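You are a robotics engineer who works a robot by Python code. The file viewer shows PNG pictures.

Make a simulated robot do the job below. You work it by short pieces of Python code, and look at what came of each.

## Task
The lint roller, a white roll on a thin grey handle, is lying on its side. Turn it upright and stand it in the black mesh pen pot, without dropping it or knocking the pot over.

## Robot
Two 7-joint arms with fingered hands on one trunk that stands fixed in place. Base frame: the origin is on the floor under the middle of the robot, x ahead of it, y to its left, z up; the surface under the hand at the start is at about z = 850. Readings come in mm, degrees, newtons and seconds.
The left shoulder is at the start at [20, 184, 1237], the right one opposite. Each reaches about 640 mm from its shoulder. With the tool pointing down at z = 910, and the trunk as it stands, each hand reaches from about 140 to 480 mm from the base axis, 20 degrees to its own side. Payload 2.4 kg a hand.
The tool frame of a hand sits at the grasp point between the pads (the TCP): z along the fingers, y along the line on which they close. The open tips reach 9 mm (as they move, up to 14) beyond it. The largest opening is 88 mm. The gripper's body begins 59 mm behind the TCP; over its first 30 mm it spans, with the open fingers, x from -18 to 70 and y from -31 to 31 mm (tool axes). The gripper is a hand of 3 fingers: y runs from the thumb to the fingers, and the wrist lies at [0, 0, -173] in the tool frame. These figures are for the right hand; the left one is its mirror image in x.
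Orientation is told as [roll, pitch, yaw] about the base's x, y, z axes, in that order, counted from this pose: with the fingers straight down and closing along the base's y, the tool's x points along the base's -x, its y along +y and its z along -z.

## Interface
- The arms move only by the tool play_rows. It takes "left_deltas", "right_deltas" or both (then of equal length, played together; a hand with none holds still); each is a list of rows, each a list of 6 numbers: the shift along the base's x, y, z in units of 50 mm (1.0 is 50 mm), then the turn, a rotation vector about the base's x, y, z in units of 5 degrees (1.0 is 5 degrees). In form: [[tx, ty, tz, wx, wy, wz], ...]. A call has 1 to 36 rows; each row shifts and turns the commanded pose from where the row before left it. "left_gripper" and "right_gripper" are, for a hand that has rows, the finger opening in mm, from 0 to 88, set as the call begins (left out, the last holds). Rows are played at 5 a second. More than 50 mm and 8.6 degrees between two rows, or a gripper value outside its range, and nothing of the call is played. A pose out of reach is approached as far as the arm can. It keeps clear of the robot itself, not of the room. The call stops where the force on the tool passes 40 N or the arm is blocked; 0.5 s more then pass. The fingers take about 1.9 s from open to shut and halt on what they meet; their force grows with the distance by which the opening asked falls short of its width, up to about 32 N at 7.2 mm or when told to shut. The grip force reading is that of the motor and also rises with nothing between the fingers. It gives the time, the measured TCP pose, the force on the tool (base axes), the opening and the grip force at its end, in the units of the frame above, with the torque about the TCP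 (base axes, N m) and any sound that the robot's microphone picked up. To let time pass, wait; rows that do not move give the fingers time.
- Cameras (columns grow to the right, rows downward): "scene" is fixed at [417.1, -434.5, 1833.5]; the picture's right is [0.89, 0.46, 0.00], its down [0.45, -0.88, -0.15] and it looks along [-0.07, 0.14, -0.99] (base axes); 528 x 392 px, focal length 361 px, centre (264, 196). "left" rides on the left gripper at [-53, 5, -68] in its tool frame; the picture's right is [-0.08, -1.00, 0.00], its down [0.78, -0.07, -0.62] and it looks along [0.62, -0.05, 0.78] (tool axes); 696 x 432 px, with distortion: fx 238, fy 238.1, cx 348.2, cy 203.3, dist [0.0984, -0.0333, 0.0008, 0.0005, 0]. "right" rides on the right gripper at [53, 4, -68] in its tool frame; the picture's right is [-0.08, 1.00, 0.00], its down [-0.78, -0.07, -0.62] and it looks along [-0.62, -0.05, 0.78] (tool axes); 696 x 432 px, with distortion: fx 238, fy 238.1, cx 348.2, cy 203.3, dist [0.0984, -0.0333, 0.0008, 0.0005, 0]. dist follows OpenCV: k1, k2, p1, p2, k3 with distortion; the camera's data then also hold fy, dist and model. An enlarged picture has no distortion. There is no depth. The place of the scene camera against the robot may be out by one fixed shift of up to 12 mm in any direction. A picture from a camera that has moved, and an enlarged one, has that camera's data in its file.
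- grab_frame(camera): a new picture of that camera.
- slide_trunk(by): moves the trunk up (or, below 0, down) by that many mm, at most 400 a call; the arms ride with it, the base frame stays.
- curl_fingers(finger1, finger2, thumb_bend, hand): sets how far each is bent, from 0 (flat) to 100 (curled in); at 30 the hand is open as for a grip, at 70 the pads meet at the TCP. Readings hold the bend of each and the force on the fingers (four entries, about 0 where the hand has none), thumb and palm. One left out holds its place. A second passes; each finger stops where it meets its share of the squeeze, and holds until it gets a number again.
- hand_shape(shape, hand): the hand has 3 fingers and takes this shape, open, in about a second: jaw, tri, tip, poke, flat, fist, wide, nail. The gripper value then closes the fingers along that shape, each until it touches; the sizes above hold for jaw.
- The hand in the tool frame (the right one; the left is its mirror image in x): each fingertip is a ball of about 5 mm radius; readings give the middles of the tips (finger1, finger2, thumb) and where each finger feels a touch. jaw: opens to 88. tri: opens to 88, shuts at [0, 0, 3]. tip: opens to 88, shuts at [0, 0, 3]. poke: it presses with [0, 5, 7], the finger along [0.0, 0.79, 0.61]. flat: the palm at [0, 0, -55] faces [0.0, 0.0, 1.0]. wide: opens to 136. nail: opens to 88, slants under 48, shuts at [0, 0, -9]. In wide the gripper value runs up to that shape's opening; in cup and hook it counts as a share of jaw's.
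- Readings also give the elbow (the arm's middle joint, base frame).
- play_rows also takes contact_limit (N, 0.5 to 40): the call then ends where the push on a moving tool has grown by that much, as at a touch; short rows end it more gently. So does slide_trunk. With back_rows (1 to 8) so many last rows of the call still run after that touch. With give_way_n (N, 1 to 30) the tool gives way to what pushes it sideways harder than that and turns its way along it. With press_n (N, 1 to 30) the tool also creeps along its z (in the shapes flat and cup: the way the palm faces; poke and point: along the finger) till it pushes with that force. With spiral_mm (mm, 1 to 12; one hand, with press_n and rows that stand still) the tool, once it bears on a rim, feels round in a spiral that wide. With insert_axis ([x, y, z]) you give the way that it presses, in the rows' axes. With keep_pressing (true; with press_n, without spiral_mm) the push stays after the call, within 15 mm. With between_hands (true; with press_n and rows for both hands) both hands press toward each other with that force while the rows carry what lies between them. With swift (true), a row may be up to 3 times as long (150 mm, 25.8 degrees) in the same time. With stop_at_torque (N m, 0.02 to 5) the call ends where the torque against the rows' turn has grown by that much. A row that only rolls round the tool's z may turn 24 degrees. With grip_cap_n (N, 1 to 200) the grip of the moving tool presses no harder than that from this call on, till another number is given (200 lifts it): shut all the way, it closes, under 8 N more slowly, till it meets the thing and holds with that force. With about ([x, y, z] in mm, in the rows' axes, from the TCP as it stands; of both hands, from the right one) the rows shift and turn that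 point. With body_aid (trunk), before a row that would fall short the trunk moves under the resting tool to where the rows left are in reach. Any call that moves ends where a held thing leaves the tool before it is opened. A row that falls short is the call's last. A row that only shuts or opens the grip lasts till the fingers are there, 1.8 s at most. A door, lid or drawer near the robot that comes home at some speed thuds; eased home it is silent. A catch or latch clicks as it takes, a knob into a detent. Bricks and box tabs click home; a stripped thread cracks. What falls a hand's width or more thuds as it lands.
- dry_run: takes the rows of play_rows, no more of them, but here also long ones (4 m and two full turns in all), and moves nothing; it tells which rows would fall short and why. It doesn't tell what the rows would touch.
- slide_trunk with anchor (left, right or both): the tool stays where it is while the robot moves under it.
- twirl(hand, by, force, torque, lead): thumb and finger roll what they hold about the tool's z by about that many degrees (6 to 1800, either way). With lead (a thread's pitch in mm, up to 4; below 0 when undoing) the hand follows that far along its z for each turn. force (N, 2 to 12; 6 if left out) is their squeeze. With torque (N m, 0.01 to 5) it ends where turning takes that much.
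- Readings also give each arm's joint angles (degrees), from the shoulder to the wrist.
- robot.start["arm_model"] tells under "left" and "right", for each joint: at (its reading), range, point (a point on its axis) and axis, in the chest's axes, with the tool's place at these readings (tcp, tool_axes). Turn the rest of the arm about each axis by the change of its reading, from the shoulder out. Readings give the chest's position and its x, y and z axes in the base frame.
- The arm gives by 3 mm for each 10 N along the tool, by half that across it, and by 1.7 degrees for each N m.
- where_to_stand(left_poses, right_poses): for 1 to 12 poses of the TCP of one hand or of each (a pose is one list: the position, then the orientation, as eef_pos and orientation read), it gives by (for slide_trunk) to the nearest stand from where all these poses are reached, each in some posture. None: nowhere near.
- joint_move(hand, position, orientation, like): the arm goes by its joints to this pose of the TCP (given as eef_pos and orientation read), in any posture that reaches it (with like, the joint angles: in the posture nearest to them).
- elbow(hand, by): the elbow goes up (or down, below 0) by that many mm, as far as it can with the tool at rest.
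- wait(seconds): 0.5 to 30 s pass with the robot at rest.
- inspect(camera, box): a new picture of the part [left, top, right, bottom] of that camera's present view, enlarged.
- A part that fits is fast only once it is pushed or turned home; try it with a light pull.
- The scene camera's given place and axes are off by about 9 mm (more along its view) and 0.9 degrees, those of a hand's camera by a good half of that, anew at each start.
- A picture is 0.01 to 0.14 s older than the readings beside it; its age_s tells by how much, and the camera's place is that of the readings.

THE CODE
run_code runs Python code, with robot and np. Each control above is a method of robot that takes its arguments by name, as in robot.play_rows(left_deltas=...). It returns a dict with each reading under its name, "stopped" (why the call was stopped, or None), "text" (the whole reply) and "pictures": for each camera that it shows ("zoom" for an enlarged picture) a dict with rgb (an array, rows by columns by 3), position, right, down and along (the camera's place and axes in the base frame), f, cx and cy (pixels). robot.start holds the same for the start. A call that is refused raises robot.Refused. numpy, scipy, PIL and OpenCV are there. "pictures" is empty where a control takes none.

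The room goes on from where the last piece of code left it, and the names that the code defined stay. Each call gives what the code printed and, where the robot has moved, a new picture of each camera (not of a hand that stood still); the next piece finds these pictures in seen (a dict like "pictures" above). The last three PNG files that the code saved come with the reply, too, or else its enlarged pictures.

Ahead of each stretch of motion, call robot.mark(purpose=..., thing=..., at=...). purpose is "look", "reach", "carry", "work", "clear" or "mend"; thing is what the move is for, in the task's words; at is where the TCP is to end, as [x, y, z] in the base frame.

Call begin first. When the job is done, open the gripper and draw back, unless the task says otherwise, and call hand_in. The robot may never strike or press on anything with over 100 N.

Request:
begin()

```text
The code runs in /workdir/runs/start0.
t: 0.0
left_eef_pos: [272.3, -43.3, 1189.1]
left_orientation: [0.0, 0.0, 0.2]
left_contact_force: [-1.1, 0.1, -0.2]
left_wrist_torque: [-0.03, 0.03, 0.03]
left_gripper_width: 87.9
left_gripper_force: 0.1
left_shape: jaw
left_bend: [30.0, 30.0, 30.0]
left_finger forces: [0.1, 0.1, 0.0, 0.1, 0.0, 0.0]
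left_fingertips: [[-8.1, 49.2, 2.8], [8.0, 49.1, 3.4], [0.2, -49.7, 2.8]]
left_joint angles: [121.2, 3.9, 84.6, 90.2, 121.1, 87.3, -5.9]
left_elbow: [225.7, 173.2, 1359.5]
right_eef_pos: [109.0, -452.1, 1259.4]
right_orientation: [-0.1, -0.1, 0.0]
right_contact_force: [0.1, -0.3, -0.7]
right_wrist_torque: [-0.03, 0.0, 0.03]
right_gripper_width: 87.9
right_gripper_force: 0.1
right_shape: jaw
right_bend: [30.0, 30.0, 30.0]
right_finger forces: [0.1, 0.1, 0.0, 0.0, 0.1, 0.0]
right_fingertips: [[8.5, 48.9, 3.6], [-8.1, 48.8, 3.8], [0.1, -50.0, 2.8]]
right_joint angles: [133.3, 8.6, -109.2, 97.4, -133.8, 93.1, -24.8]
right_elbow: [182.7, -245.4, 1404.4]
trunk travel left (down, up): [-450.0, 380.0]
chest position: [-0.0, 0.3, 1235.6]
chest axes: [[1.0, 0.0002, -0.0002], [-0.0002, 1.0, 0.0001], [0.0002, -0.0001, 1.0]]
at 0 s; pictures: scene, right, left
```

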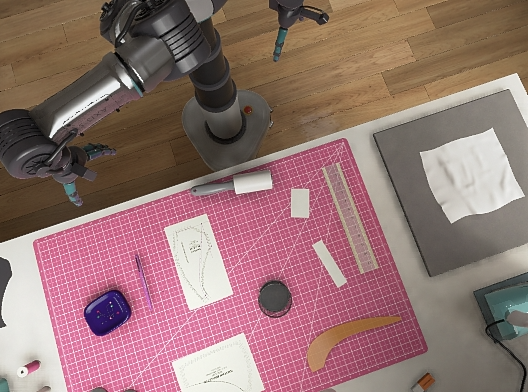

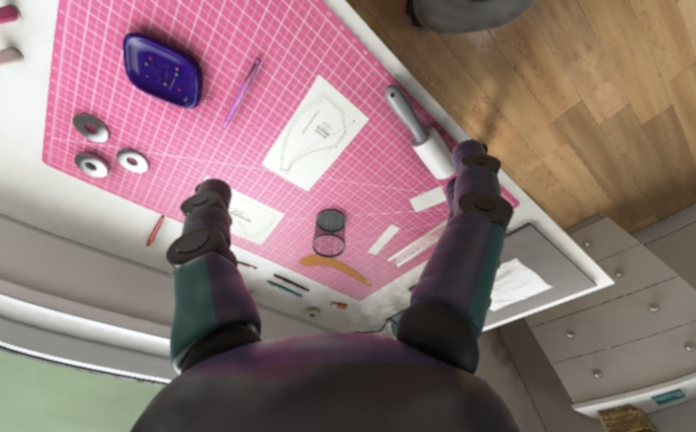

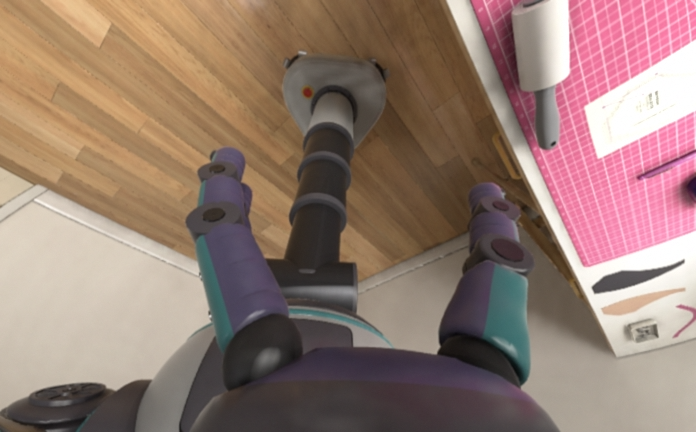

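```python
import numpy as np, cv2
from PIL import Image
print(robot.start.keys())
for k,v in robot.start['pictures'].items():
    print(k,{a:b for a,b in v.items() if a!='rgb'})
print(robot.start['arm_model'])
z1=robot.inspect(camera='scene',box=[180,150,290,220])
z2=robot.inspect(camera='scene',box=[235,265,315,335])
z3=robot.inspect(camera='left',box=[470,0,630,170])
for z in (z1,z2,z3):
    print(z['text']); print({a:b for a,b in z['pictures']['zoom'].items() if a!='rgb'}, z['pictures']['zoom']['rgb'].shape)
```

```text
dict_keys(['stopped', 'text', 't', 'left_eef_pos', 'left_orientation', 'left_contact_force', 'left_wrist_torque', 'left_gripper_width', 'left_gripper_force', 'left_shape', 'left_bend', 'left_finger forces', 'left_fingertips', 'left_joint angles', 'left_elbow', 'right_eef_pos', 'right_orientation', 'right_contact_force', 'right_wrist_torque', 'right_gripper_width', 'right_gripper_force', 'right_shape', 'right_bend', 'right_finger forces', 'right_fingertips', 'right_joint angles', 'right_elbow', 'trunk travel left (down, up)', 'chest position', 'chest axes', 'pictures', 'arm_model'])
scene {'position': array([ 417.1, -434.5, 1833.5]), 'right': array([0.8899, 0.4561, 0.    ]), 'down': array([ 0.4507, -0.8793, -0.154 ]), 'along': array([-0.0703,  0.1371, -0.9881]), 'f': 361.4, 'cx': 264.0, 'cy': 196.0, 'age_s': 0.039}
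right {'position': array([  57.4, -447.5, 1327.6]), 'right': array([8.470e-02, 9.964e-01, 5.000e-04]), 'down': array([ 0.7813, -0.0666,  0.6207]), 'along': array([ 0.6185, -0.0523, -0.7841]), 'f': 238.0, 'cx': 348.2, 'cy': 203.3, 'fy': 238.1, 'dist': array([ 0.0984, -0.0333,  0.0008,  0.0005,  0.    ]), 'model': 'radial', 'age_s': 0.053}
left {'position': array([ 325.2,  -39.5, 1259.7]), 'right': array([ 0.0858, -0.9963, -0.    ]), 'down': array([-0.781 , -0.0672,  0.621 ]), 'along': array([-0.6187, -0.0532, -0.7839]), 'f': 238.0, 'cx': 348.2, 'cy': 203.3, 'fy': 238.1, 'dist': array([ 0.0984, -0.0333,  0.0008,  0.0005,  0.    ]), 'model': 'radial', 'age_s': 0.049}
{'left': {'at': [121.18, 3.9, 84.61, 90.22, 121.08, 87.3, -5.87], 'range': [[-66.0, 170.0], [-23.0, 147.0], [-147.0, 147.0], [2.0, 144.0], [-164.0, 164.0], [-115.0, 115.0], [-172.0, 172.0]], 'point': [[19.7, 123.3, 0.2], [19.7, 184.5, 0.2], [81.0, 189.4, 37.3], [226.7, 174.7, 122.6], [256.3, 106.2, 132.8], [271.9, -42.9, 125.7], [271.9, -42.9, 70.7]], 'axis': [[0.0, -1.0, 0.0001], [-0.5179, 0.0001, 0.8554], [-0.8534, -0.0681, -0.5167], [0.5102, 0.0937, -0.855], [-0.1034, 0.9935, 0.0472], [0.9946, 0.1034, 0.0011], [-0.001, -0.0002, 1.0]], 'slides': [False, False, False, False, False, False, False], 'tcp': [272.0, -42.9, -47.3], 'tool_axes': [[-1.0, -0.0012, -0.001], [-0.0012, 1.0, 0.0001], [0.001, 0.0002, -1.0]]}, 'right': {'at': [133.27, 8.56, -109.22, 97.44, -133.75, 93.09, -24.79], 'range': [[-66.0, 170.0], [-23.0, 147.0], [-147.0, 147.0], [2.0, 144.0], [-164.0, 164.0], [-115.0, 115.0], [-172.0, 172.0]], 'point': [[19.7, -123.0, 0.3], [19.7, -184.2, 0.3], [71.4, -194.8, 48.9], [183.3, -244.2, 166.2], [171.4, -315.3, 188.1], [108.5, -451.4, 196.3], [108.6, -451.4, 141.3]], 'axis': [[0.0, -1.0, 0.0001], [0.6856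, -0.0001, -0.728], [0.7199, -0.1487, 0.678], [0.6117, -0.3256, -0.7209], [-0.4184, -0.9066, 0.0545], [0.908, -0.419, 0.0005], [0.0002, -0.0008, -1.0]], 'slides': [False, False, False, False, False, False, False], 'tcp': [108.6, -451.5, 23.2], 'tool_axes': [[-1.0, -0.0003, -0.0002], [-0.0003, 1.0, -0.0008], [0.0002, -0.0008, -1.0]]}}
4.80 times; it has an f, cx and cy of its own
{'position': array([ 417.1, -434.5, 1833.5]), 'right': array([0.8899, 0.4561, 0.    ]), 'down': array([ 0.4507, -0.8793, -0.154 ]), 'along': array([-0.0703,  0.1371, -0.9881]), 'f': 1734.6, 'cx': 403.2, 'cy': 248.8, 'age_s': 0.039} (392, 528, 3)
5.60 times; it has an f, cx and cy of its own
{'position': array([ 417.1, -434.5, 1833.5]), 'right': array([0.8899, 0.4561, 0.    ]), 'down': array([ 0.4507, -0.8793, -0.154 ]), 'along': array([-0.0703,  0.1371, -0.9881]), 'f': 2023.7, 'cx': 202.4, 'cy': -386.4, 'age_s': 0.039} (392, 528, 3)
2.70 times; it has an f, cx and cy of its own
{'position': array([ 325.2,  -39.5, 1259.7]), 'right': array([ 0.0858, -0.9963, -0.    ]), 'down': array([-0.781 , -0.0672,  0.621 ]), 'along': array([-0.6187, -0.0532, -0.7839]), 'f': 643.3, 'cx': -163.8, 'cy': 518.5, 'age_s': 0.049} (434, 696, 3)
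at 0 s; pictures: 002_zoom.png, 003_zoom.png, 004_zoom.png
```

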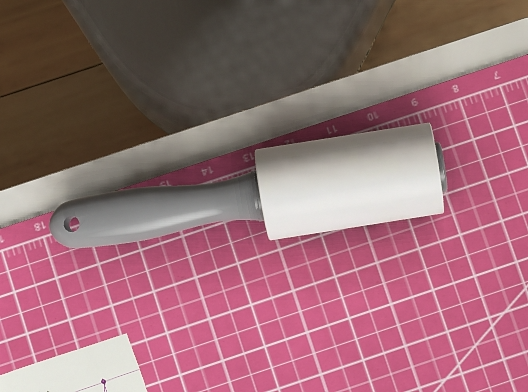

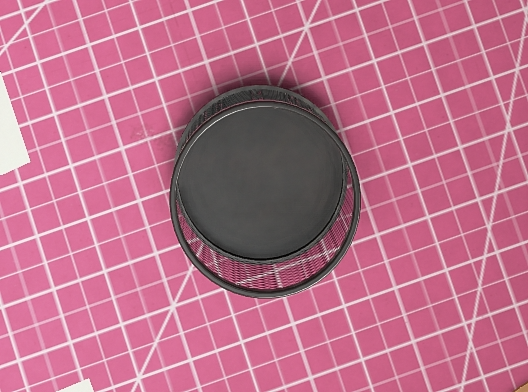

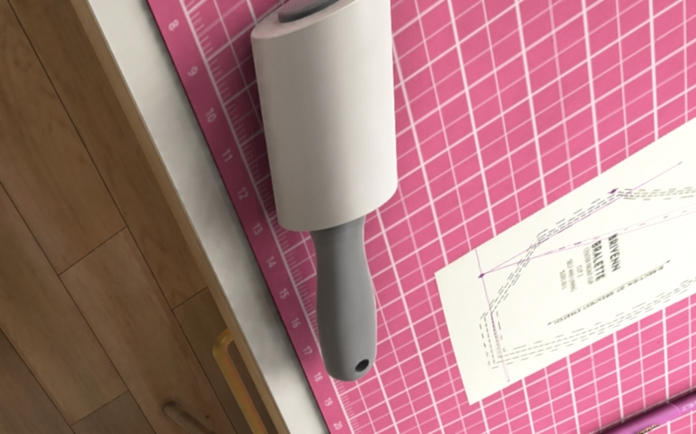

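```python
def ray(p,u,v):
    if 'dist' in p and p.get('dist') is not None:
        K=np.array([[p['f'],0,p['cx']],[0,p.get('fy',p['f']),p['cy']],[0,0,1.]])
        x,y=cv2.undistortPoints(np.array([[[u,v]]],float),K,np.array(p['dist'],float))[0,0]
    else:
        x=(u-p['cx'])/p['f']; y=(v-p['cy'])/p['f']
    d=p['along']+x*p['right']+y*p['down']
    return np.array(p['position'],float), d/np.linalg.norm(d)
def onz(p,u,v,z):
    o,d=ray(p,u,v); return o+d*(z-o[2])/d[2]
def tri(rs):
    A=np.zeros((3,3));b=np.zeros(3)
    for o,d in rs:
        M=np.eye(3)-np.outer(d,d);A+=M;b+=M@o
    X=np.linalg.solve(A,b)
    return X,[round(float(np.linalg.norm(np.cross(X-o,d))),1) for o,d in rs]
def proj(p,X):
    X=np.atleast_2d(X)-p['position']
    c=np.stack([X@p['right'],X@p['down'],X@p['along']],1)
    if 'dist' in p:
        K=np.array([[p['f'],0,p['cx']],[0,p.get('fy',p['f']),p['cy']],[0,0,1.]])
        return cv2.projectPoints(c,np.zeros(3),np.zeros(3),K,np.array(p['dist'],float))[0][:,0]
    return np.stack([p['cx']+p['f']*c[:,0]/c[:,2],p['cy']+p['f']*c[:,1]/c[:,2]],1)
np.set_printoptions(precision=1,suppress=True)
S1=z1['pictures']['zoom'];S2=z2['pictures']['zoom'];L1=z3['pictures']['zoom']
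R1=robot.inspect(camera='right',box=[360,70,480,190])['pictures']['zoom']
R2=robot.inspect(camera='right',box=[290,195,370,275])['pictures']['zoom']
print(onz(S1,73,224,860),onz(S1,50,225,860),onz(S1,262,194,877),onz(S1,438,170,877))
print(onz(S2,265,200,950),onz(S2,262,175,850))
print(tri([ray(S1,73,224),ray(L1,362,366)]))
```

```text
[ 174.  -372.4  860. ] [ 162.7 -378.9  860. ] [ 264.4 -310.2  877. ] [ 346. -253.  877.]
[ 492.2 -523.1  950. ] [ 494.3 -523.6  850. ]
(array([ 182.3, -374.6,  893.3]), [0.1, 0.1])
at 0 s; pictures: 005_zoom.png, 006_zoom.png
```

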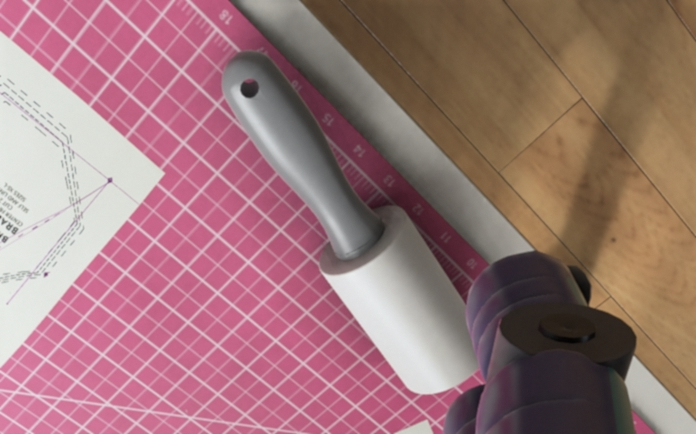

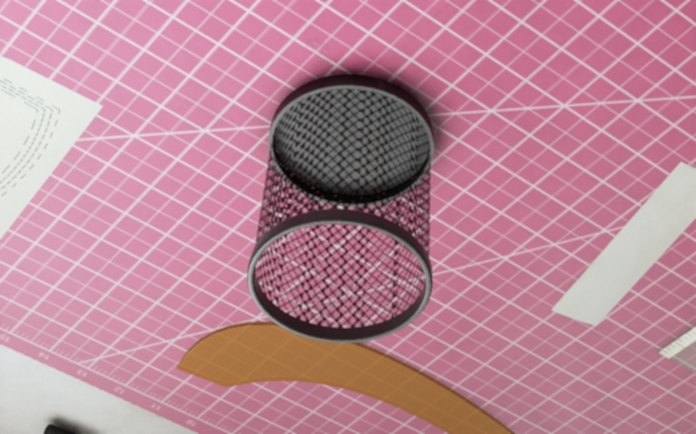

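```python
print('hole',tri([ray(S1,73,224),ray(L1,362,366),ray(R1,249,88)]), tri([ray(L1,362,366),ray(R1,249,88)]))
print('paper corner',tri([ray(S1,131,335),ray(L1,435,272),ray(R1,165,173)]), tri([ray(L1,435,272),ray(R1,165,173)]), tri([ray(S1,131,335),ray(R1,165,173)]))
print('dot',tri([ray(S1,103.5,381),ray(L1,483,275),ray(R1,110,180)]), tri([ray(L1,483,275),ray(R1,110,180)]))
print('rim',tri([ray(S2,265,200),ray(R2,340,280)]))
print('bot',tri([ray(S2,262,176),ray(R2,352,141)]))
for z in (850,855,860):
  print(z,onz(S1,131,335,z),onz(L1,435,272,z),onz(R1,165,173,z))
```

```text
hole (array([ 178.9, -378.6,  885.9]), [4.8, 2.3, 3.9]) (array([ 177.7, -381.9,  884.4]), [1.3, 1.3])
paper corner (array([ 229.1, -417.6,  851. ]), [5.5, 2.9, 4.6]) (array([ 227.5, -421.1,  849.6]), [2.1, 2.1]) (array([ 229.7, -416. ,  837.3]), [3.4, 3.4])
dot (array([ 229.3, -447.4,  852.7]), [4.7, 2.8, 4.3]) (array([ 228.5, -451.1,  850.7]), [2.2, 2.2])
rim (array([ 492.8, -528.1,  938.4]), [3.8, 3.8])
bot (array([ 494.5, -528.2,  845.5]), [3.8, 3.8])
850 [ 231.9 -412.9  850. ] [ 229.1 -422.3  850. ] [ 225.4 -420.2  850. ]
855 [ 232.8 -413.   855. ] [ 230.3 -417.7  855. ] [ 223.7 -420.4  855. ]
860 [ 233.7 -413.2  860. ] [ 231.5 -413.   860. ] [ 221.9 -420.7  860. ]
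at 0 s; pictures: none, as the robot has not moved
```

```python
from scipy.spatial.transform import Rotation as Rot
from scipy.optimize import least_squares
R0=np.diag([-1.,1,-1])
def o2R(o): return Rot.from_euler('xyz',o,degrees=True).as_matrix()@R0
def R2o(R): return Rot.from_matrix(R@R0.T).as_euler('xyz',degrees=True)
# roll silhouettes
def line_dist(o,d,c,a):
    n=np.cross(d,a);n/=np.linalg.norm(n);return abs((o-c)@n)
sil={'S':(S1,[(256,152),(429,124),(269,239),(443,212)]),
     'L':(L1,[(252,42),(272,210),(391,5),(397,185)]),
     'R':(R1,[(321,270),(404,382),(407,213),(463,297)])}
for k,(p,pts) in sil.items():
    def f(x):
        a=np.array([np.cos(x[1]),np.sin(x[1]),0]);n=np.array([-a[1],a[0],0])
        c=np.array([300,-290,851+x[2]])+n*x[0]
        return [line_dist(*ray(p,*q),c,a)-x[2] for q in pts]
    r=least_squares(f,[0,0.6,25]);print(k,r.x[0].round(1),np.degrees(r.x[1]).round(1),r.x[2].round(1),r.fun)
print('S',onz(S1,50,225,876),onz(S1,262,195,876),onz(S1,436,168,876))
print('R tip',onz(R1,238,54,876),'L tip',onz(L1,350,381,876))
# pot
def circ(p,pts,z):
    P=np.array([onz(p,*q,z)[:2] for q in pts])
    r=least_squares(lambda x:np.linalg.norm(P-x[:2],axis=1)-x[2],[*P.mean(0),40]);return r.x,np.abs(r.fun).max().round(1)
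for z in (935,940,945,950,955):
    print(z,circ(S2,[(169,201),(361,201),(265,298),(265,104)],z),circ(R2,[(248,278),(432,283),(340,341),(340,220)],z))
print(circ(R2,[(271,141),(436,145),(353,76)],852))
```

```text
S 4.1 36.3 24.9 [-0.2  0.2 -0.2  0.2]
L -2.5 34.3 26.3 [-0.4  0.4 -0.4  0.4]
R 0.4 35.9 25.7 [-0.2  0.2 -0.2  0.2]
S [ 166.9 -379.8  876. ] [ 264.5 -310.6  876. ] [ 344.4 -252.3  876. ]
R tip [ 163.1 -385.6  876. ] L tip [ 164.8 -388.9  876. ]
935 (array([ 493.6, -524.7,   40.8]), np.float64(0.4)) (array([ 498.6, -532.8,   40.9]), np.float64(0.4))
940 (array([ 493.1, -524.2,   40.6]), np.float64(0.4)) (array([ 493. , -531.7,   40.3]), np.float64(0.4))
945 (array([ 492.7, -523.7,   40.4]), np.float64(0.4)) (array([ 487.4, -530.6,   39.8]), np.float64(0.4))
950 (array([ 492.3, -523.2,   40.1]), np.float64(0.4)) (array([ 481.8, -529.6,   39.3]), np.float64(0.4))
955 (array([ 491.9, -522.7,   39.9]), np.float64(0.4)) (array([ 476.2, -528.5,   38.8]), np.float64(0.4))
(array([ 487.7, -530. ,   40.9]), np.float64(0.0))
at 0 s; pictures: none, as the robot has not moved
```

```python
def Rz(a): return Rot.from_euler('z',a,degrees=True).as_matrix()
def Ry(a): return Rot.from_euler('y',a,degrees=True).as_matrix()
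def Rx(a): return Rot.from_euler('x',a,degrees=True).as_matrix()
AM=robot.start['arm_model']['right']
def fk(q,chest=np.array([0,0.3,1235.6])):
    T=np.eye(4); pts=[]
    for i in range(7):
        a=np.array(AM['axis'][i]);a/=np.linalg.norm(a);p=np.array(AM['point'][i])
        pts.append((T@np.r_[p,1])[:3]+chest)
        Ri=Rot.from_rotvec(a*np.radians(q[i]-AM['at'][i])).as_matrix()
        Ti=np.eye(4);Ti[:3,:3]=Ri;Ti[:3,3]=p-Ri@p;T=T@Ti
    return (T@np.r_[AM['tcp'],1])[:3]+chest, T[:3,:3]@np.array(AM['tool_axes']).T, np.array(pts)
print(fk(robot.start['right_joint angles']))
pot=np.array([489.,-530,850])
G=np.array([295.,-293.5,879]);RG=Rz(35.5)@R0
for az in (-36,-20,-10):
  for lean in (0,15,-15):
    RF=Rz(az)@Rx(lean)@Ry(-90)@R0
    up=-RF[:,0]
    P=pot+[0,0,4]+up*162
    Pu=pot+[0,0,115+162];RU=Rz(az)@Ry(-90)@R0
    w=robot.where_to_stand(right_poses=[[*G,*R2o(RG)],[*Pu,*R2o(RU)],[*P,*R2o(RF)]])
    print(az,lean,P,w['text'])
```

```text
(array([ 108.5, -451.2, 1258.8]), array([[-1., -0., -0.],
       [-0.,  1.,  0.],
       [ 0.,  0., -1.]]), array([[  19.7, -122.7, 1235.9],
       [  19.7, -183.9, 1235.9],
       [  71.4, -194.5, 1284.5],
       [ 183.2, -244.1, 1401.9],
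       [ 171.3, -315.2, 1423.7],
       [ 108.4, -451.3, 1431.9],
       [ 108.5, -451.2, 1376.9]]))
solution.py:74: UserWarning: Gimbal lock detected. Setting third angle to zero since it is not possible to uniquely determine all angles.
-36 0 [ 489. -530. 1016.] by: -200.0
-36 15 [ 464.4 -563.9 1010.5] by: -200.0
-36 -15 [ 513.6 -496.1 1010.5] by: -200.0
-20 0 [ 489. -530. 1016.] by: -200.0
-20 15 [ 474.7 -569.4 1010.5] by: -200.0
-20 -15 [ 503.3 -490.6 1010.5] by: -200.0
-10 0 [ 489. -530. 1016.] by: None
-10 15 [ 481.7 -571.3 1010.5] by: None
-10 -15 [ 496.3 -488.7 1010.5] by: -100.0
at 0 s; pictures: scene
```

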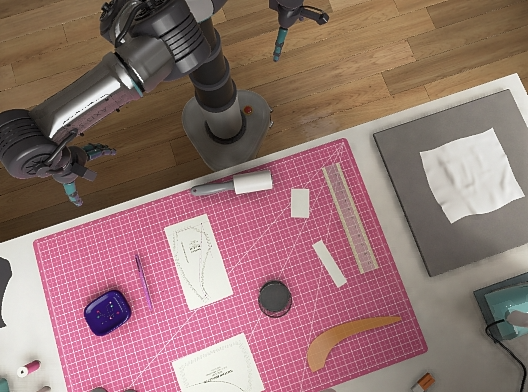

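```python
rng=np.array(AM['range'])
def ik(P,R,q0,chest):
    def f(q):
        p,r,_=fk(q,chest)
        return np.r_[p-P,Rot.from_matrix(r@R.T).as_rotvec()*300,(q-q0)*0.02]
    s=least_squares(f,np.clip(q0,rng[:,0]+1,rng[:,1]-1),bounds=(rng[:,0],rng[:,1]))
    return s.x,np.linalg.norm(s.fun[:6])
def slerp(Ra,Rb,t): return Rot.from_rotvec(Rot.from_matrix(Rb@Ra.T).as_rotvec()*t).as_matrix()@Ra
for dz,az,lean in ((-150,-30,-14),(-150,-20,-14),(-150,-40,-14)):
    ch=np.array([0,0.3,1235.6+dz]);q=np.array(robot.start['right_joint angles'])
    p0=np.array([109,-452,1259.+dz])
    RF=Rz(az)@Rx(lean)@Ry(-90)@R0;PF=pot+[0,0,4]-RF[:,0]*162
    path=[(p0+(G+[0,0,100]-p0)*t,slerp(R0,RG,t)) for t in np.linspace(.2,1,5)]+[(G,RG),(G+[0,0,60],RG)]
    path+=[(G+[0,0,60]+(PF+[0,0,115]-G-[0,0,60])*t,slerp(RG,RF,t)) for t in np.linspace(.125,1,8)]+[(PF+[0,0,55],RF),(PF,RF),(PF-RF[:,2]*70,RF)]
    print(dz,az,lean,PF)
    for P,R in path:
        q,e=ik(P,R,q,ch);print('  ',q.round(0),round(e,1),fk(q,ch)[2][3].round(0))
```

```text
-150 -30 -14 [ 508.6 -496.1 1011.2]
   [ 128.   -1. -103.  106. -130.   90.  -28.] 0.0 [ 204. -206. 1238.]
   [ 124.  -10.  -97.  113. -125.   88.  -29.] 0.0 [ 218. -169. 1222.]
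   [ 120.  -18.  -91.  115. -120.   87.  -28.] 0.0 [ 224. -135. 1202.]
   [ 128.  -23.  -72.  115. -122.   75.  -21.] 0.0 [ 206. -113. 1221.]
   [ 133.  -23.  -55.  111. -124.   65.  -13.] 0.0 [ 197. -110. 1231.]
   [ 120.  -18.  -46.  113. -109.   50.  -22.] 0.0 [ 231. -129. 1187.]
   [ 128.  -22.  -52.  113. -118.   59.  -17.] 0.0 [ 211. -115. 1214.]
   [ 131.  -17.  -54.  112. -111.   56.  -19.] 0.0 [ 206. -132. 1230.]
   [ 134.  -13.  -55.  110. -102.   52.  -22.] 0.0 [ 200. -150. 1241.]
   [136.  -9. -55. 108. -92.  48. -26.] 0.0 [ 196. -167. 1248.]
   [136.  -6. -54. 104. -79.  45. -31.] 0.0 [ 196. -182. 1249.]
   [134.  -3. -55. 100. -64.  43. -37.] 0.0 [ 202. -194. 1243.]
   [130.  -0. -55.  93. -47.  43. -41.] 0.0 [ 212. -204. 1229.]
   [124.   2. -56.  83. -30.  40. -43.] 0.0 [ 224. -216. 1209.]
   [117.   6. -58.  69. -12.  35. -47.] 0.0 [ 236. -232. 1180.]
   [108.   6. -57.  70.  -0.  41. -52.] 0.0 [ 248. -233. 1143.]
   [ 99.   8. -55.  66.   9.  44. -57.] 0.0 [ 253. -238. 1106.]
   [105.  -3. -55.  97.   9.  62. -55.] 0.0 [ 255. -194. 1133.]
-150 -20 -14 [ 502.4 -493.2 1011.2]
   [ 128.   -1. -103.  106. -130.   90.  -28.] 0.0 [ 204. -206. 1238.]
   [ 124.  -10.  -97.  113. -125.   88.  -29.] 0.0 [ 218. -169. 1222.]
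   [ 120.  -18.  -91.  115. -120.   87.  -28.] 0.0 [ 224. -135. 1202.]
   [ 128.  -23.  -72.  115. -122.   75.  -21.] 0.0 [ 206. -113. 1221.]
   [ 133.  -23.  -55.  111. -124.   65.  -13.] 0.0 [ 197. -110. 1231.]
   [ 120.  -18.  -46.  113. -109.   50.  -22.] 0.0 [ 231. -129. 1187.]
   [ 128.  -22.  -52.  113. -118.   59.  -17.] 0.0 [ 211. -115. 1214.]
   [ 132.  -17.  -54.  112. -111.   57.  -21.] 0.0 [ 206. -136. 1231.]
   [ 135.  -11.  -54.  109. -103.   54.  -24.] 0.0 [ 199. -157. 1244.]
   [137.  -6. -54. 107. -94.  51. -29.] 0.0 [ 194. -178. 1252.]
   [138.  -2. -54. 103. -83.  49. -34.] 0.0 [ 191. -198. 1255.]
   [138.   3. -53.  98. -70.  48. -39.] 0.0 [ 192. -216. 1251.]
   [135.   7. -52.  92. -56.  47. -44.] 0.0 [ 197. -232. 1241.]
   [131.  11. -50.  83. -41.  47. -48.] 0.0 [ 206. -248. 1225.]
   [125.  15. -48.  69. -27.  44. -51.] 0.0 [ 215. -265. 1200.]
   [116.  17. -45.  70. -18.  50. -58.] 0.0 [ 229. -270. 1168.]
   [107.  19. -42.  67. -11.  54. -63.] 0.0 [ 237. -277. 1131.]
   [116.  13. -45.  95. -11.  73. -66.] 0.0 [ 234. -257. 1168.]
-150 -40 -14 [ 514.2 -500.  1011.2]
   [ 128.   -1. -103.  106. -130.   90.  -28.] 0.0 [ 204. -206. 1238.]
   [ 124.  -10.  -97.  113. -125.   88.  -29.] 0.0 [ 218. -169. 1222.]
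   [ 120.  -18.  -91.  115. -120.   87.  -28.] 0.0 [ 224. -135. 1202.]
   [ 128.  -23.  -72.  115. -122.   75.  -21.] 0.0 [ 206. -113. 1221.]
   [ 133.  -23.  -55.  111. -124.   65.  -13.] 0.0 [ 197. -110. 1231.]
   [ 120.  -18.  -46.  113. -109.   50.  -22.] 0.0 [ 231. -129. 1187.]
   [ 128.  -22.  -52.  113. -118.   59.  -17.] 0.0 [ 211. -115. 1214.]
   [ 131.  -18.  -54.  112. -111.   55.  -18.] 0.0 [ 206. -129. 1228.]
   [ 134.  -15.  -55.  110. -102.   50.  -20.] 0.0 [ 201. -143. 1238.]
   [135. -12. -55. 108. -91.  45. -23.] 0.0 [ 199. -155. 1243.]
   [134.  -9. -55. 105. -76.  41. -27.] 0.0 [ 202. -166. 1242.]
   [131.  -8. -57. 100. -60.  39. -32.] 0.0 [ 211. -173. 1232.]
   [125.  -6. -60.  93. -42.  36. -34.] 0.0 [ 224. -180. 1212.]
   [117.  -4. -64.  81. -24.  31. -35.] 0.0 [ 239. -190. 1185.]
   [106.   0. -73.  64.  -3.  22. -35.] 0.0 [ 251. -210. 1146.]
   [ 95.  -1. -77.  65.  12.  25. -38.] 0.0 [ 259. -206. 1100.]
   [ 84.   0. -80.  61.  27.  25. -43.] 0.0 [ 257. -210. 1056.]
   [ 87. -16. -76.  93.  22.  40. -37.] 0.0 [ 256. -141. 1068.]
at 0 s; pictures: none, as the robot has not moved
```

```python
def rows_from(poses,P0,Rs):
    rows=[];p=np.array(P0,float);r=Rs
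    for P,R in poses:
        rows.append([*((P-p)/50),*(np.degrees(Rot.from_matrix(R@r.T).as_rotvec())/5)]);p=P;r=R
    return [[float(x) for x in w] for w in rows]
st=robot.start
P0=np.array(st['right_eef_pos']);Rs=o2R(st['right_orientation'])
for az,lean in ((-30,-14),(-22,-14)):
    RF=Rz(az)@Rx(lean)@Ry(-90)@R0;PF=pot+[0,0,4]-RF[:,0]*162
    path=[(P0+(G+[0,0,100]-P0)*t,slerp(Rs,RG,t)) for t in np.linspace(.125,1,8)]+[(G+[0,0,50],RG),(G,RG),(G+[0,0,50],RG)]
    path+=[(G+[0,0,50]+(PF+[0,0,115]-G-[0,0,50])*t,slerp(RG,RF,t)) for t in np.linspace(1/16,1,16)]+[(PF+[0,0,z],RF) for z in (90,60,30,0)]
    d=robot.dry_run(right_deltas=rows_from(path,P0,Rs));print(d['text'])
```

```text
every row is in reach
right fingertips at the last pose, as now bent (base frame): [[533.0, -459.0, 992.0], [535.0, -456.0, 1007.0], [486.0, -540.0, 1023.0]]
every row is in reach
right fingertips at the last pose, as now bent (base frame): [[523.0, -453.0, 992.0], [525.0, -449.0, 1007.0], [487.0, -539.0, 1023.0]]
at 0 s; pictures: scene
```

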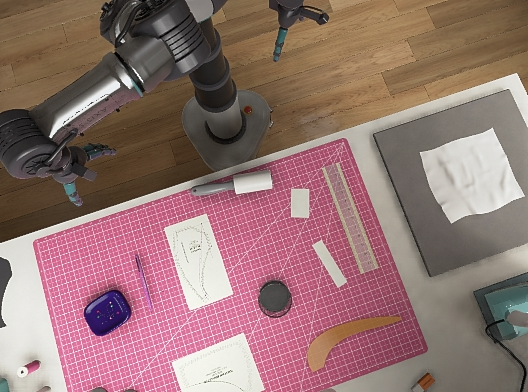

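```python
def ease(n):
    t=np.linspace(0,1,n+1)[1:];return 0.5*(t*t*(3-2*t))+0.5*(0.5-0.5*np.cos(np.pi*t))
def bez(pts,t):
    pts=[np.array(p,float) for p in pts]
    while len(pts)>1: pts=[a+(b-a)*t for a,b in zip(pts[:-1],pts[1:])]
    return pts[0]
pre=G+[0,0,85]
path=[(bez([P0,pre+[0,0,110],pre],t),slerp(Rs,RG,min(1,t*1.1))) for t in ease(15)]
rows=rows_from(path,P0,Rs)
print(np.abs(np.linalg.norm(np.array(rows)[:,:3],axis=1)).max())
robot.mark(purpose='reach',thing='lint roller',at=[float(x) for x in G])
r=robot.play_rows(right_deltas=rows,right_gripper=88)
print(r['text'])
```

```text
0.8876294322050152
t: 3.7
left_eef_pos: [272.6, -43.4, 1188.8]
left_orientation: [0.0, 0.0, 0.2]
left_contact_force: [0.4, 0.0, -0.3]
left_wrist_torque: [0.06, 0.02, 0.0]
left_gripper_width: 87.9
left_gripper_force: 0.1
left_shape: jaw
left_bend: [30.0, 30.0, 30.0]
left_finger forces: [0.0, 0.1, 0.0, 0.0, 0.0, 0.1]
left_fingertips: [[-8.1, 49.2, 2.8], [8.0, 49.1, 3.4], [0.2, -49.7, 2.8]]
left_joint angles: [121.2, 3.9, 84.6, 90.1, 121.1, 87.3, -5.9]
left_elbow: [227.7, 172.3, 1359.7]
right_eef_pos: [296.2, -293.4, 963.5]
right_orientation: [0.2, 0.1, 35.5]
right_contact_force: [-1.1, -0.3, 0.3]
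right_wrist_torque: [0.03, 0.0, 0.01]
right_gripper_width: 87.9
right_gripper_force: 0.0
right_shape: jaw
right_bend: [30.0, 30.0, 30.0]
right_finger forces: [0.1, 0.0, 0.0, 0.2, 0.0, 0.1]
right_fingertips: [[8.5, 48.9, 3.6], [-8.1, 48.8, 3.8], [0.1, -50.0, 2.8]]
right_joint angles: [112.8, -9.1, -35.6, 107.9, -104.4, 37.3, -25.5]
right_elbow: [247.5, -160.5, 1309.6]
right joints allow a turn about the tool's z of: [200.0, -190.0]
trunk travel left (down, up): [-450.0, 380.0]
chest position: [0.1, 0.4, 1235.4]
chest axes: [[1.0, 0.0, -0.0003], [0.0, 1.0, 0.0001], [0.0003, -0.0001, 1.0]]
at 4 s; pictures: scene, right
```

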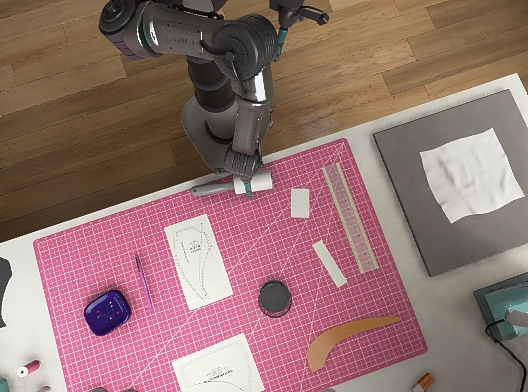

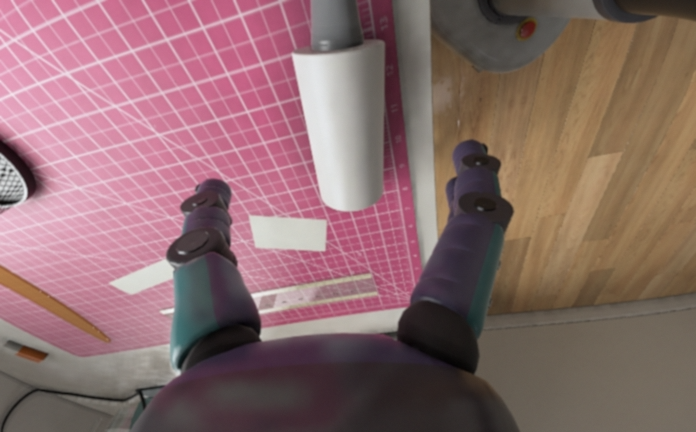

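```python
H1=seen['right']
R3=robot.inspect(camera='right',box=[230,0,450,220])['pictures']['zoom']
print({a:b for a,b in R3.items() if a!='rgb'})
a=np.array([np.cos(np.radians(35.5)),np.sin(np.radians(35.5)),0]);n=np.array([-a[1],a[0],0]);up=np.array([0,0,1.])
c=np.array([295,-293.5,876.5])
im=R3['rgb'].copy()
for s in (-42,57):
    th=np.linspace(0,2*np.pi,60)
    for q in proj(R3,c+a*s+25.5*(np.outer(np.cos(th),n)+np.outer(np.sin(th),up))):
        cv2.circle(im,(int(round(q[0])),int(round(q[1]))),1,(0,255,0),-1)
Image.fromarray(R3['rgb']).save('a.png');Image.fromarray(im).save('b.png')
```

```text
{'position': array([ 251.8, -320.8, 1032.4]), 'right': array([-0.5,  0.9,  0. ]), 'down': array([0.7, 0.4, 0.6]), 'along': array([ 0.5,  0.3, -0.8]), 'f': 491.1, 'cx': 364.1, 'cy': 399.7, 'age_s': 0.049}
at 4 s; pictures: a.png, b.png
```

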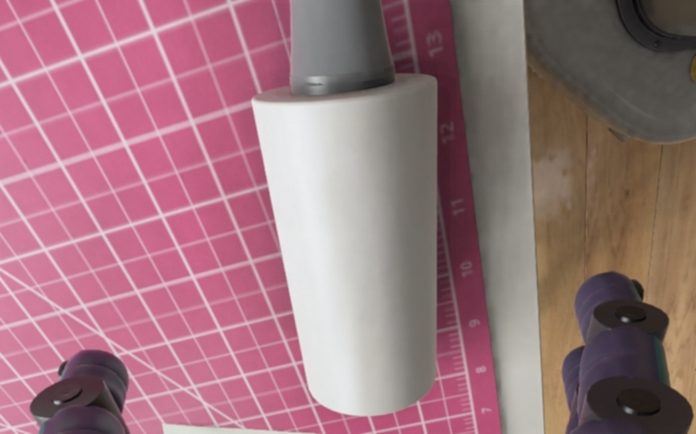

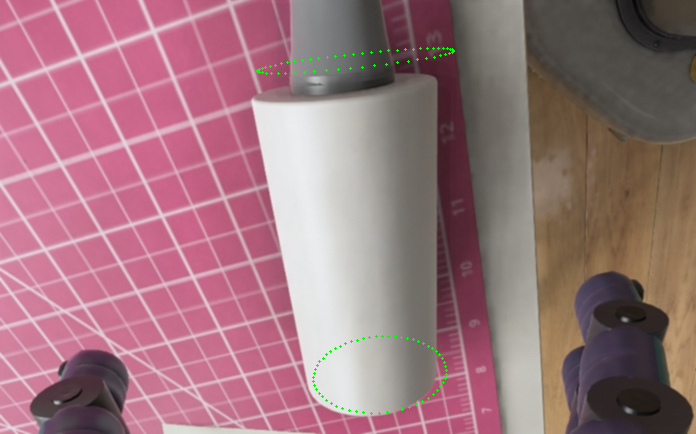

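```python
pts=[(253,108),(307,380),(437,85),(436,370)]
def f(x):
    aa=np.array([np.cos(x[1]),np.sin(x[1]),0]);nn=np.array([-aa[1],aa[0],0])
    cc=np.array([295,-293.5,851+x[2]])+nn*x[0]
    return [line_dist(*ray(R3,*q),cc,aa)-x[2] for q in pts]
s=least_squares(f,[0,0.6,25]);print(s.x[0],np.degrees(s.x[1]),s.x[2],s.fun)
for q in ((345,105),(372,415)):
    X=onz(R3,*q,901.5);print((X-c)@a,(X-c)@n)
Pn=np.array(r['right_eef_pos']);Rn=o2R(r['right_orientation'])
print(proj(R3,Pn+np.array(r['right_fingertips'])@Rn.T))
print(proj(H1,Pn+np.array(r['right_fingertips'])@Rn.T))
```

```text
-3.284958108159505 35.75934322640197 24.917472618103123 [ 0. -0.  0. -0.]
-35.02538454865093 -2.4771078486807347
58.28817400415814 -3.1296380055032014
[[657.7 318. ]
 [631.3 396.1]
 [ 99.2 399.7]]
[[495.2 162.4]
 [481.2 201.6]
 [216.6 203.3]]
at 4 s; pictures: none, as the robot has not moved
```

```python
G=c+a*4+n*(-2);G[2]=878
RG=Rz(35.7)@R0
cmdP=pre.copy();cmdR=Rz(35.5)@R0
path=[(cmdP+(G-cmdP)*np.array([min(1,t*1.6),min(1,t*1.6),t]),slerp(cmdR,RG,t)) for t in ease(6)]
robot.mark(purpose='reach',thing='lint roller',at=[float(x) for x in G])
r=robot.play_rows(right_deltas=rows_from(path,cmdP,cmdR))
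print(r['stopped'],r['right_eef_pos'],r['right_orientation'],r['right_contact_force'],r['right_finger forces'])
if not r['stopped']:
    r=robot.play_rows(right_deltas=[[0]*6],right_gripper=0,grip_cap_n=20)
    print(r['text'])
```

```text
None [298.7, -293.3, 876.5] [0.2, 0.2, 35.5] [0.9, -0.7, -0.2] [0.0, 0.0, 0.0, 0.0, 0.1, 0.0]
t: 7.8
left_eef_pos: [272.7, -43.4, 1188.8]
left_orientation: [0.0, 0.0, 0.2]
left_contact_force: [0.4, -0.1, 0.6]
left_mean force: [-0.09, -0.03, 0.02]
left_wrist_torque: [0.01, 0.0, 0.0]
left_gripper_width: 87.9
left_gripper_force: 0.2
left_shape: jaw
left_bend: [30.0, 30.0, 30.0]
left_finger forces: [0.0, 0.0, 0.0, 0.1, 0.1, 0.1]
left_fingertips: [[-8.1, 49.2, 2.8], [8.0, 49.1, 3.4], [0.2, -49.7, 2.8]]
left_joint angles: [121.2, 3.9, 84.6, 90.1, 121.1, 87.3, -5.9]
left_elbow: [227.7, 172.3, 1359.7]
right_eef_pos: [298.7, -293.2, 876.5]
right_orientation: [0.2, 0.2, 35.5]
right_contact_force: [0.7, 0.4, -0.5]
right_mean force: [0.14, 0.05, 0.11]
right_wrist_torque: [0.0, 0.01, 0.02]
right_gripper_width: 45.1
right_gripper_force: 19.7
right_shape: jaw
right_bend: [51.0, 51.0, 48.0]
right_finger forces: [6.2, 6.2, 0.0, 0.0, 12.0, 0.1]
right_fingertips: [[8.3, 26.7, 3.6], [-7.3, 26.3, 4.3], [0.5, -31.0, 2.9]]
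right_touch: [[8.1, 23.1, 2.9], [-7.5, 22.7, 2.9], [0.2, -28.0, 1.3]]
right_joint angles: [96.3, -3.5, -30.1, 93.6, -96.8, 30.6, -28.1]
right_elbow: [260.5, -185.3, 1239.1]
right joints allow a turn about the tool's z of: [200.0, -190.0]
trunk travel left (down, up): [-450.0, 380.0]
chest position: [0.1, 0.3, 1235.4]
chest axes: [[1.0, 0.0, -0.0004], [0.0, 1.0, 0.0002], [0.0004, -0.0002, 1.0]]
at 8 s; pictures: scene, right
```

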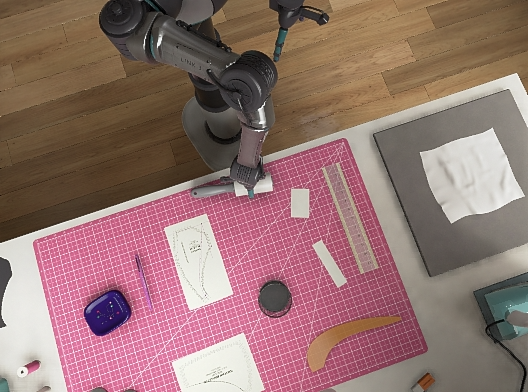

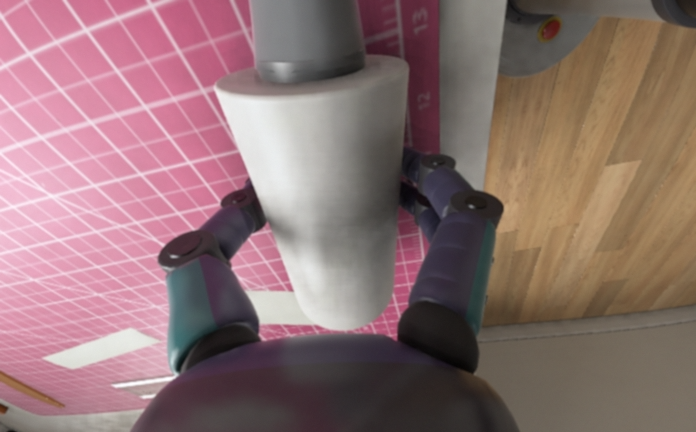

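```python
H2=seen['right']
tipT=np.array([160,-2.5,-5.])
az,lean=-26,-12
RF=Rz(az)@Rx(lean)@Ry(-90)@R0
PH=np.array([489,-530,972.])-RF@tipT
print(PH,R2o(RF))
N=26
ts=ease(N)
path=[]
for t in ts:
    P=bez([G,G+[0,0,150],PH+[-120,110,35],PH+[0,0,25],PH],t)
    u=np.clip((t-0.04)/0.90,0,1)
    path.append((P,slerp(RG,RF,u)))
rows=rows_from(path,G,RG)
for (P,R),w in zip(path,rows):
    tip=P+R@tipT
    print(P,tip,round(np.linalg.norm(tip[:2]-pot[:2])),round(np.linalg.norm(w[:3])*50),round(np.linalg.norm(w[3:])*5,1))
print(robot.dry_run(right_deltas=rows+[[0,0,-0.6,0,0,0]]*4)['text'])
```

```text
[ 509.1 -500.1 1128. ] [-90. -78.  64.]
[ 299.4 -292.8  880.4] [ 171.  -388.2  885.4] 348 2 0.0
[ 299.5 -292.9  887.4] [ 171.1 -388.3  892.4] 348 7 0.0
[ 300.1 -293.5  898.7] [ 171.6 -388.9  903.7] 347 11 0.0
[ 301.3 -294.9  913.9] [ 171.3 -388.3  914.2] 348 15 2.3
[ 303.8 -297.5  932.4] [ 171.8 -387.8  925.3] 348 19 3.6
[ 308.  -302.   953.7] [ 174.2 -388.4  937.7] 345 22 4.2
[ 314.3 -308.6  976.9] [ 179.4 -390.7  950.7] 339 25 4.8
[ 322.9 -317.5 1001.1] [ 187.9 -394.9  963.6] 330 27 5.3
[ 334.  -329.  1025.5] [ 200.1 -401.3  975.8] 316 29 5.7
[ 347.5 -342.8 1049.1] [ 216.2 -409.7  986.6] 298 30 6.0
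[ 363.1 -358.6 1070.9] [ 236.  -420.2  995.5] 276 31 6.3
[ 380.3 -375.9 1090.3] [ 259.2 -432.2 1002.1] 250 31 6.5
[ 398.6 -394.1 1106.7] [ 285.1 -445.4 1006.2] 221 31 6.6
[ 417.2 -412.4 1119.8] [ 312.8 -459.1 1007.8] 190 29 6.6
[ 435.4 -430.1 1129.5] [ 341.2 -472.7 1007.2] 159 27 6.5
[ 452.3 -446.4 1135.9] [ 369.2 -485.5 1004.8] 128 24 6.3
[ 467.5 -460.9 1139.5] [ 395.9 -497.1 1000.9] 99 21 6.0
[ 480.3 -473.1 1140.7] [ 420.4 -507.   996.1] 72 18 5.7
[ 490.5 -482.8 1140.1] [ 442. -515.  991.] 49 14 5.3
[ 498.2 -489.9 1138.4] [ 460.2 -521.   986. ] 30 11 4.8
[ 503.4 -494.8 1136.1] [ 475.  -525.1  981.5] 15 8 4.2
[ 506.6 -497.8 1133.6] [ 486.4 -527.7  977.6] 3 5 3.6
[ 508.3 -499.3 1131.3] [ 488.2 -529.2  975.3] 1 3 0.1
[ 509.  -499.9 1129.5] [ 488.8 -529.8  973.5] 0 2 0.0
[ 509.1 -500.1 1128.4] [ 489.  -530.   972.4] 0 1 0.0
[ 509.1 -500.1 1128. ] [ 489. -530.  972.] 0 0 0.0
right hand would fall short: row 30 (row 30: the arm is stretched; short by 12.0 mm and 0.0 degrees; the last pose is in reach with the trunk moved by -150.0 mm; with body_aid the robot looks for a place from which the rows are in reach)
right fingertips at the last pose, as now bent (base frame): [[523.0, -480.0, 995.0], [525.0, -477.0, 1011.0], [499.0, -529.0, 1015.0]]
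at 8 s; pictures: scene
```

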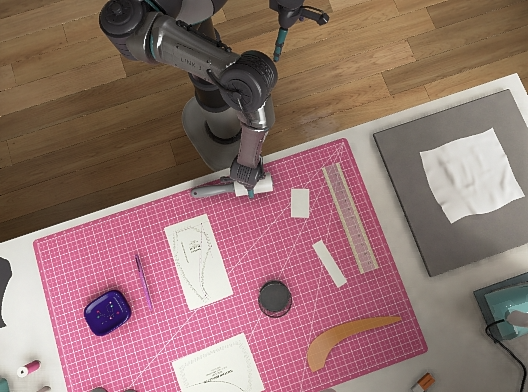

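```python
path=[(bez([G,G+[0,0,160],PH+[-120,110,35],PH+[0,0,25],PH],t),slerp(RG,RF,t)) for t in ease(23)]
rows=rows_from(path,G,RG)
print(np.array([P+R@tipT for P,R in path])[[0,1,2,4,8,12,14,16,18,20,22]], max(np.linalg.norm(w[3:])*5 for w in rows))
robot.mark(purpose='carry',thing='lint roller',at=[float(x) for x in PH])
r=robot.play_rows(right_deltas=rows)
print(r['text'])
```

```text
[[ 170.6 -387.8  885.2]
 [ 169.8 -386.7  891.6]
 [ 169.1 -385.4  901.6]
 [ 172.1 -385.2  929.8]
 [ 219.8 -410.8  990.7]
 [ 329.  -470.  1012.7]
 [ 387.8 -498.3 1006.1]
 [ 435.7 -517.9  994. ]
 [ 467.6 -527.5  982.4]
 [ 484.1 -529.9  974.7]
 [ 489.  -530.   972. ]] 6.682414784495169
t: 13.3
left_eef_pos: [272.7, -43.5, 1188.8]
left_orientation: [0.0, 0.0, 0.2]
left_contact_force: [-0.5, -0.1, 0.5]
left_wrist_torque: [0.02, 0.02, 0.01]
left_gripper_width: 87.9
left_gripper_force: 0.0
left_shape: jaw
left_bend: [30.0, 30.0, 30.0]
left_finger forces: [0.1, 0.1, 0.1, 0.0, 0.0, 0.0]
left_fingertips: [[-8.1, 49.2, 2.8], [8.0, 49.1, 3.4], [0.2, -49.7, 2.8]]
left_joint angles: [121.3, 3.8, 84.7, 89.9, 121.2, 87.6, -6.0]
left_elbow: [225.8, 170.2, 1357.0]
right_eef_pos: [509.5, -500.5, 1129.5]
right_orientation: [-89.3, -78.0, 63.4]
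right_contact_force: [-0.4, 0.0, -1.1]
right_wrist_torque: [0.01, -0.01, -0.01]
right_gripper_width: 43.6
right_gripper_force: 20.0
right_shape: jaw
right_bend: [51.0, 51.0, 50.0]
right_finger forces: [10.5, 10.4, 0.0, 0.0, 20.1, 0.1]
right_fingertips: [[7.7, 26.9, 4.5], [-7.3, 26.3, 4.3], [-0.2, -29.5, 1.6]]
right_touch: [[8.3, 24.5, 3.2], [-8.1, 23.5, 2.9], [-0.2, -26.5, 0.2]]
right_joint angles: [102.4, 21.9, -32.1, 60.5, -2.9, 48.6, -73.2]
right_elbow: [236.2, -284.8, 1257.1]
right joints allow a turn about the tool's z of: [360.0, -210.0]
trunk travel left (down, up): [-450.0, 380.0]
chest position: [-0.1, 0.3, 1234.8]
chest axes: [[1.0, 0.0, -0.0004], [0.0, 1.0, 0.0002], [0.0004, -0.0002, 1.0]]
at 13 s; pictures: scene, right
```

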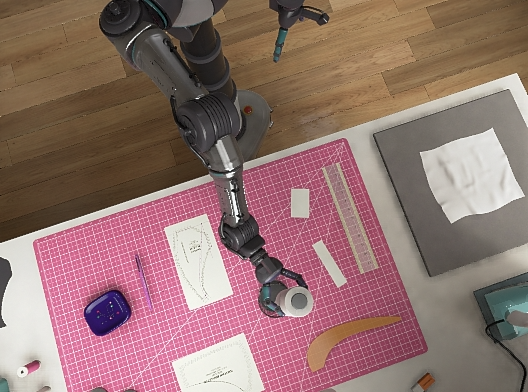

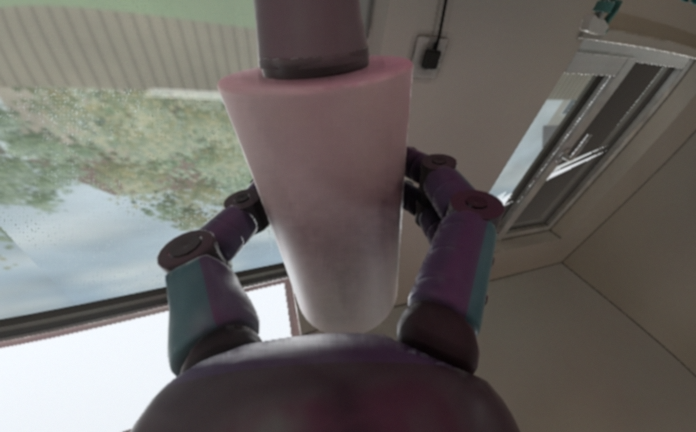

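```python
S3=robot.inspect(camera='scene',box=[240,262,328,328])['pictures']['zoom']
Pn=np.array(r['right_eef_pos']);Rn=o2R(r['right_orientation'])
off=np.array([4.,6.5,0])
im=S3['rgb'].copy()
th=np.linspace(0,2*np.pi,50)
def dots(im,p,X,col):
    for q in proj(p,X): cv2.circle(im,(int(round(q[0])),int(round(q[1]))),1,col,-1)
dots(im,S3,np.c_[489+40*np.cos(th),-530+40*np.sin(th),944+0*th]+off,(0,255,0))
dots(im,S3,Pn+off+np.c_[-58+0*th,-1.5+25.5*np.cos(th),-5+25.5*np.sin(th)]@Rn.T,(255,255,0))
dots(im,S3,Pn+off+np.array([[x,-1.5,-5] for x in (40,70,100,130,150,155,160)])@Rn.T,(255,0,0))
Image.fromarray(S3['rgb']).save('a.png');Image.fromarray(im).save('b.png')
```

```text
at 13 s; pictures: a.png, b.png
```

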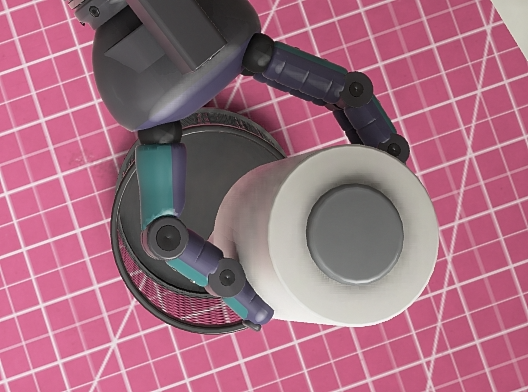

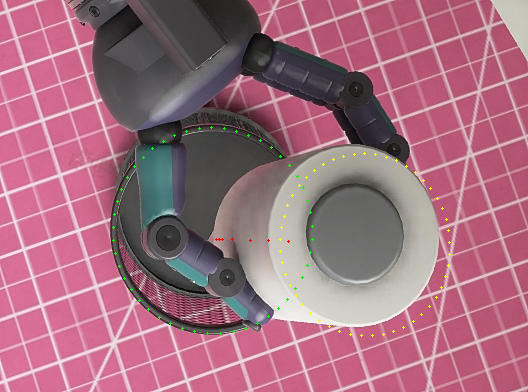

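```python
R4=robot.inspect(camera='right',box=[150,0,490,345])['pictures']['zoom']
S4=robot.inspect(camera='scene',box=[255,275,321,324])['pictures']['zoom']
Image.fromarray(R4['rgb']).resize((1392,868),Image.BICUBIC).save('a.png')
Image.fromarray(S4['rgb']).resize((1056,784),Image.BICUBIC).save('b.png')
print(R4['rgb'].shape,S4['rgb'].shape)
```

```text
(434, 696, 3) (392, 528, 3)
at 13 s; pictures: a.png, b.png
```

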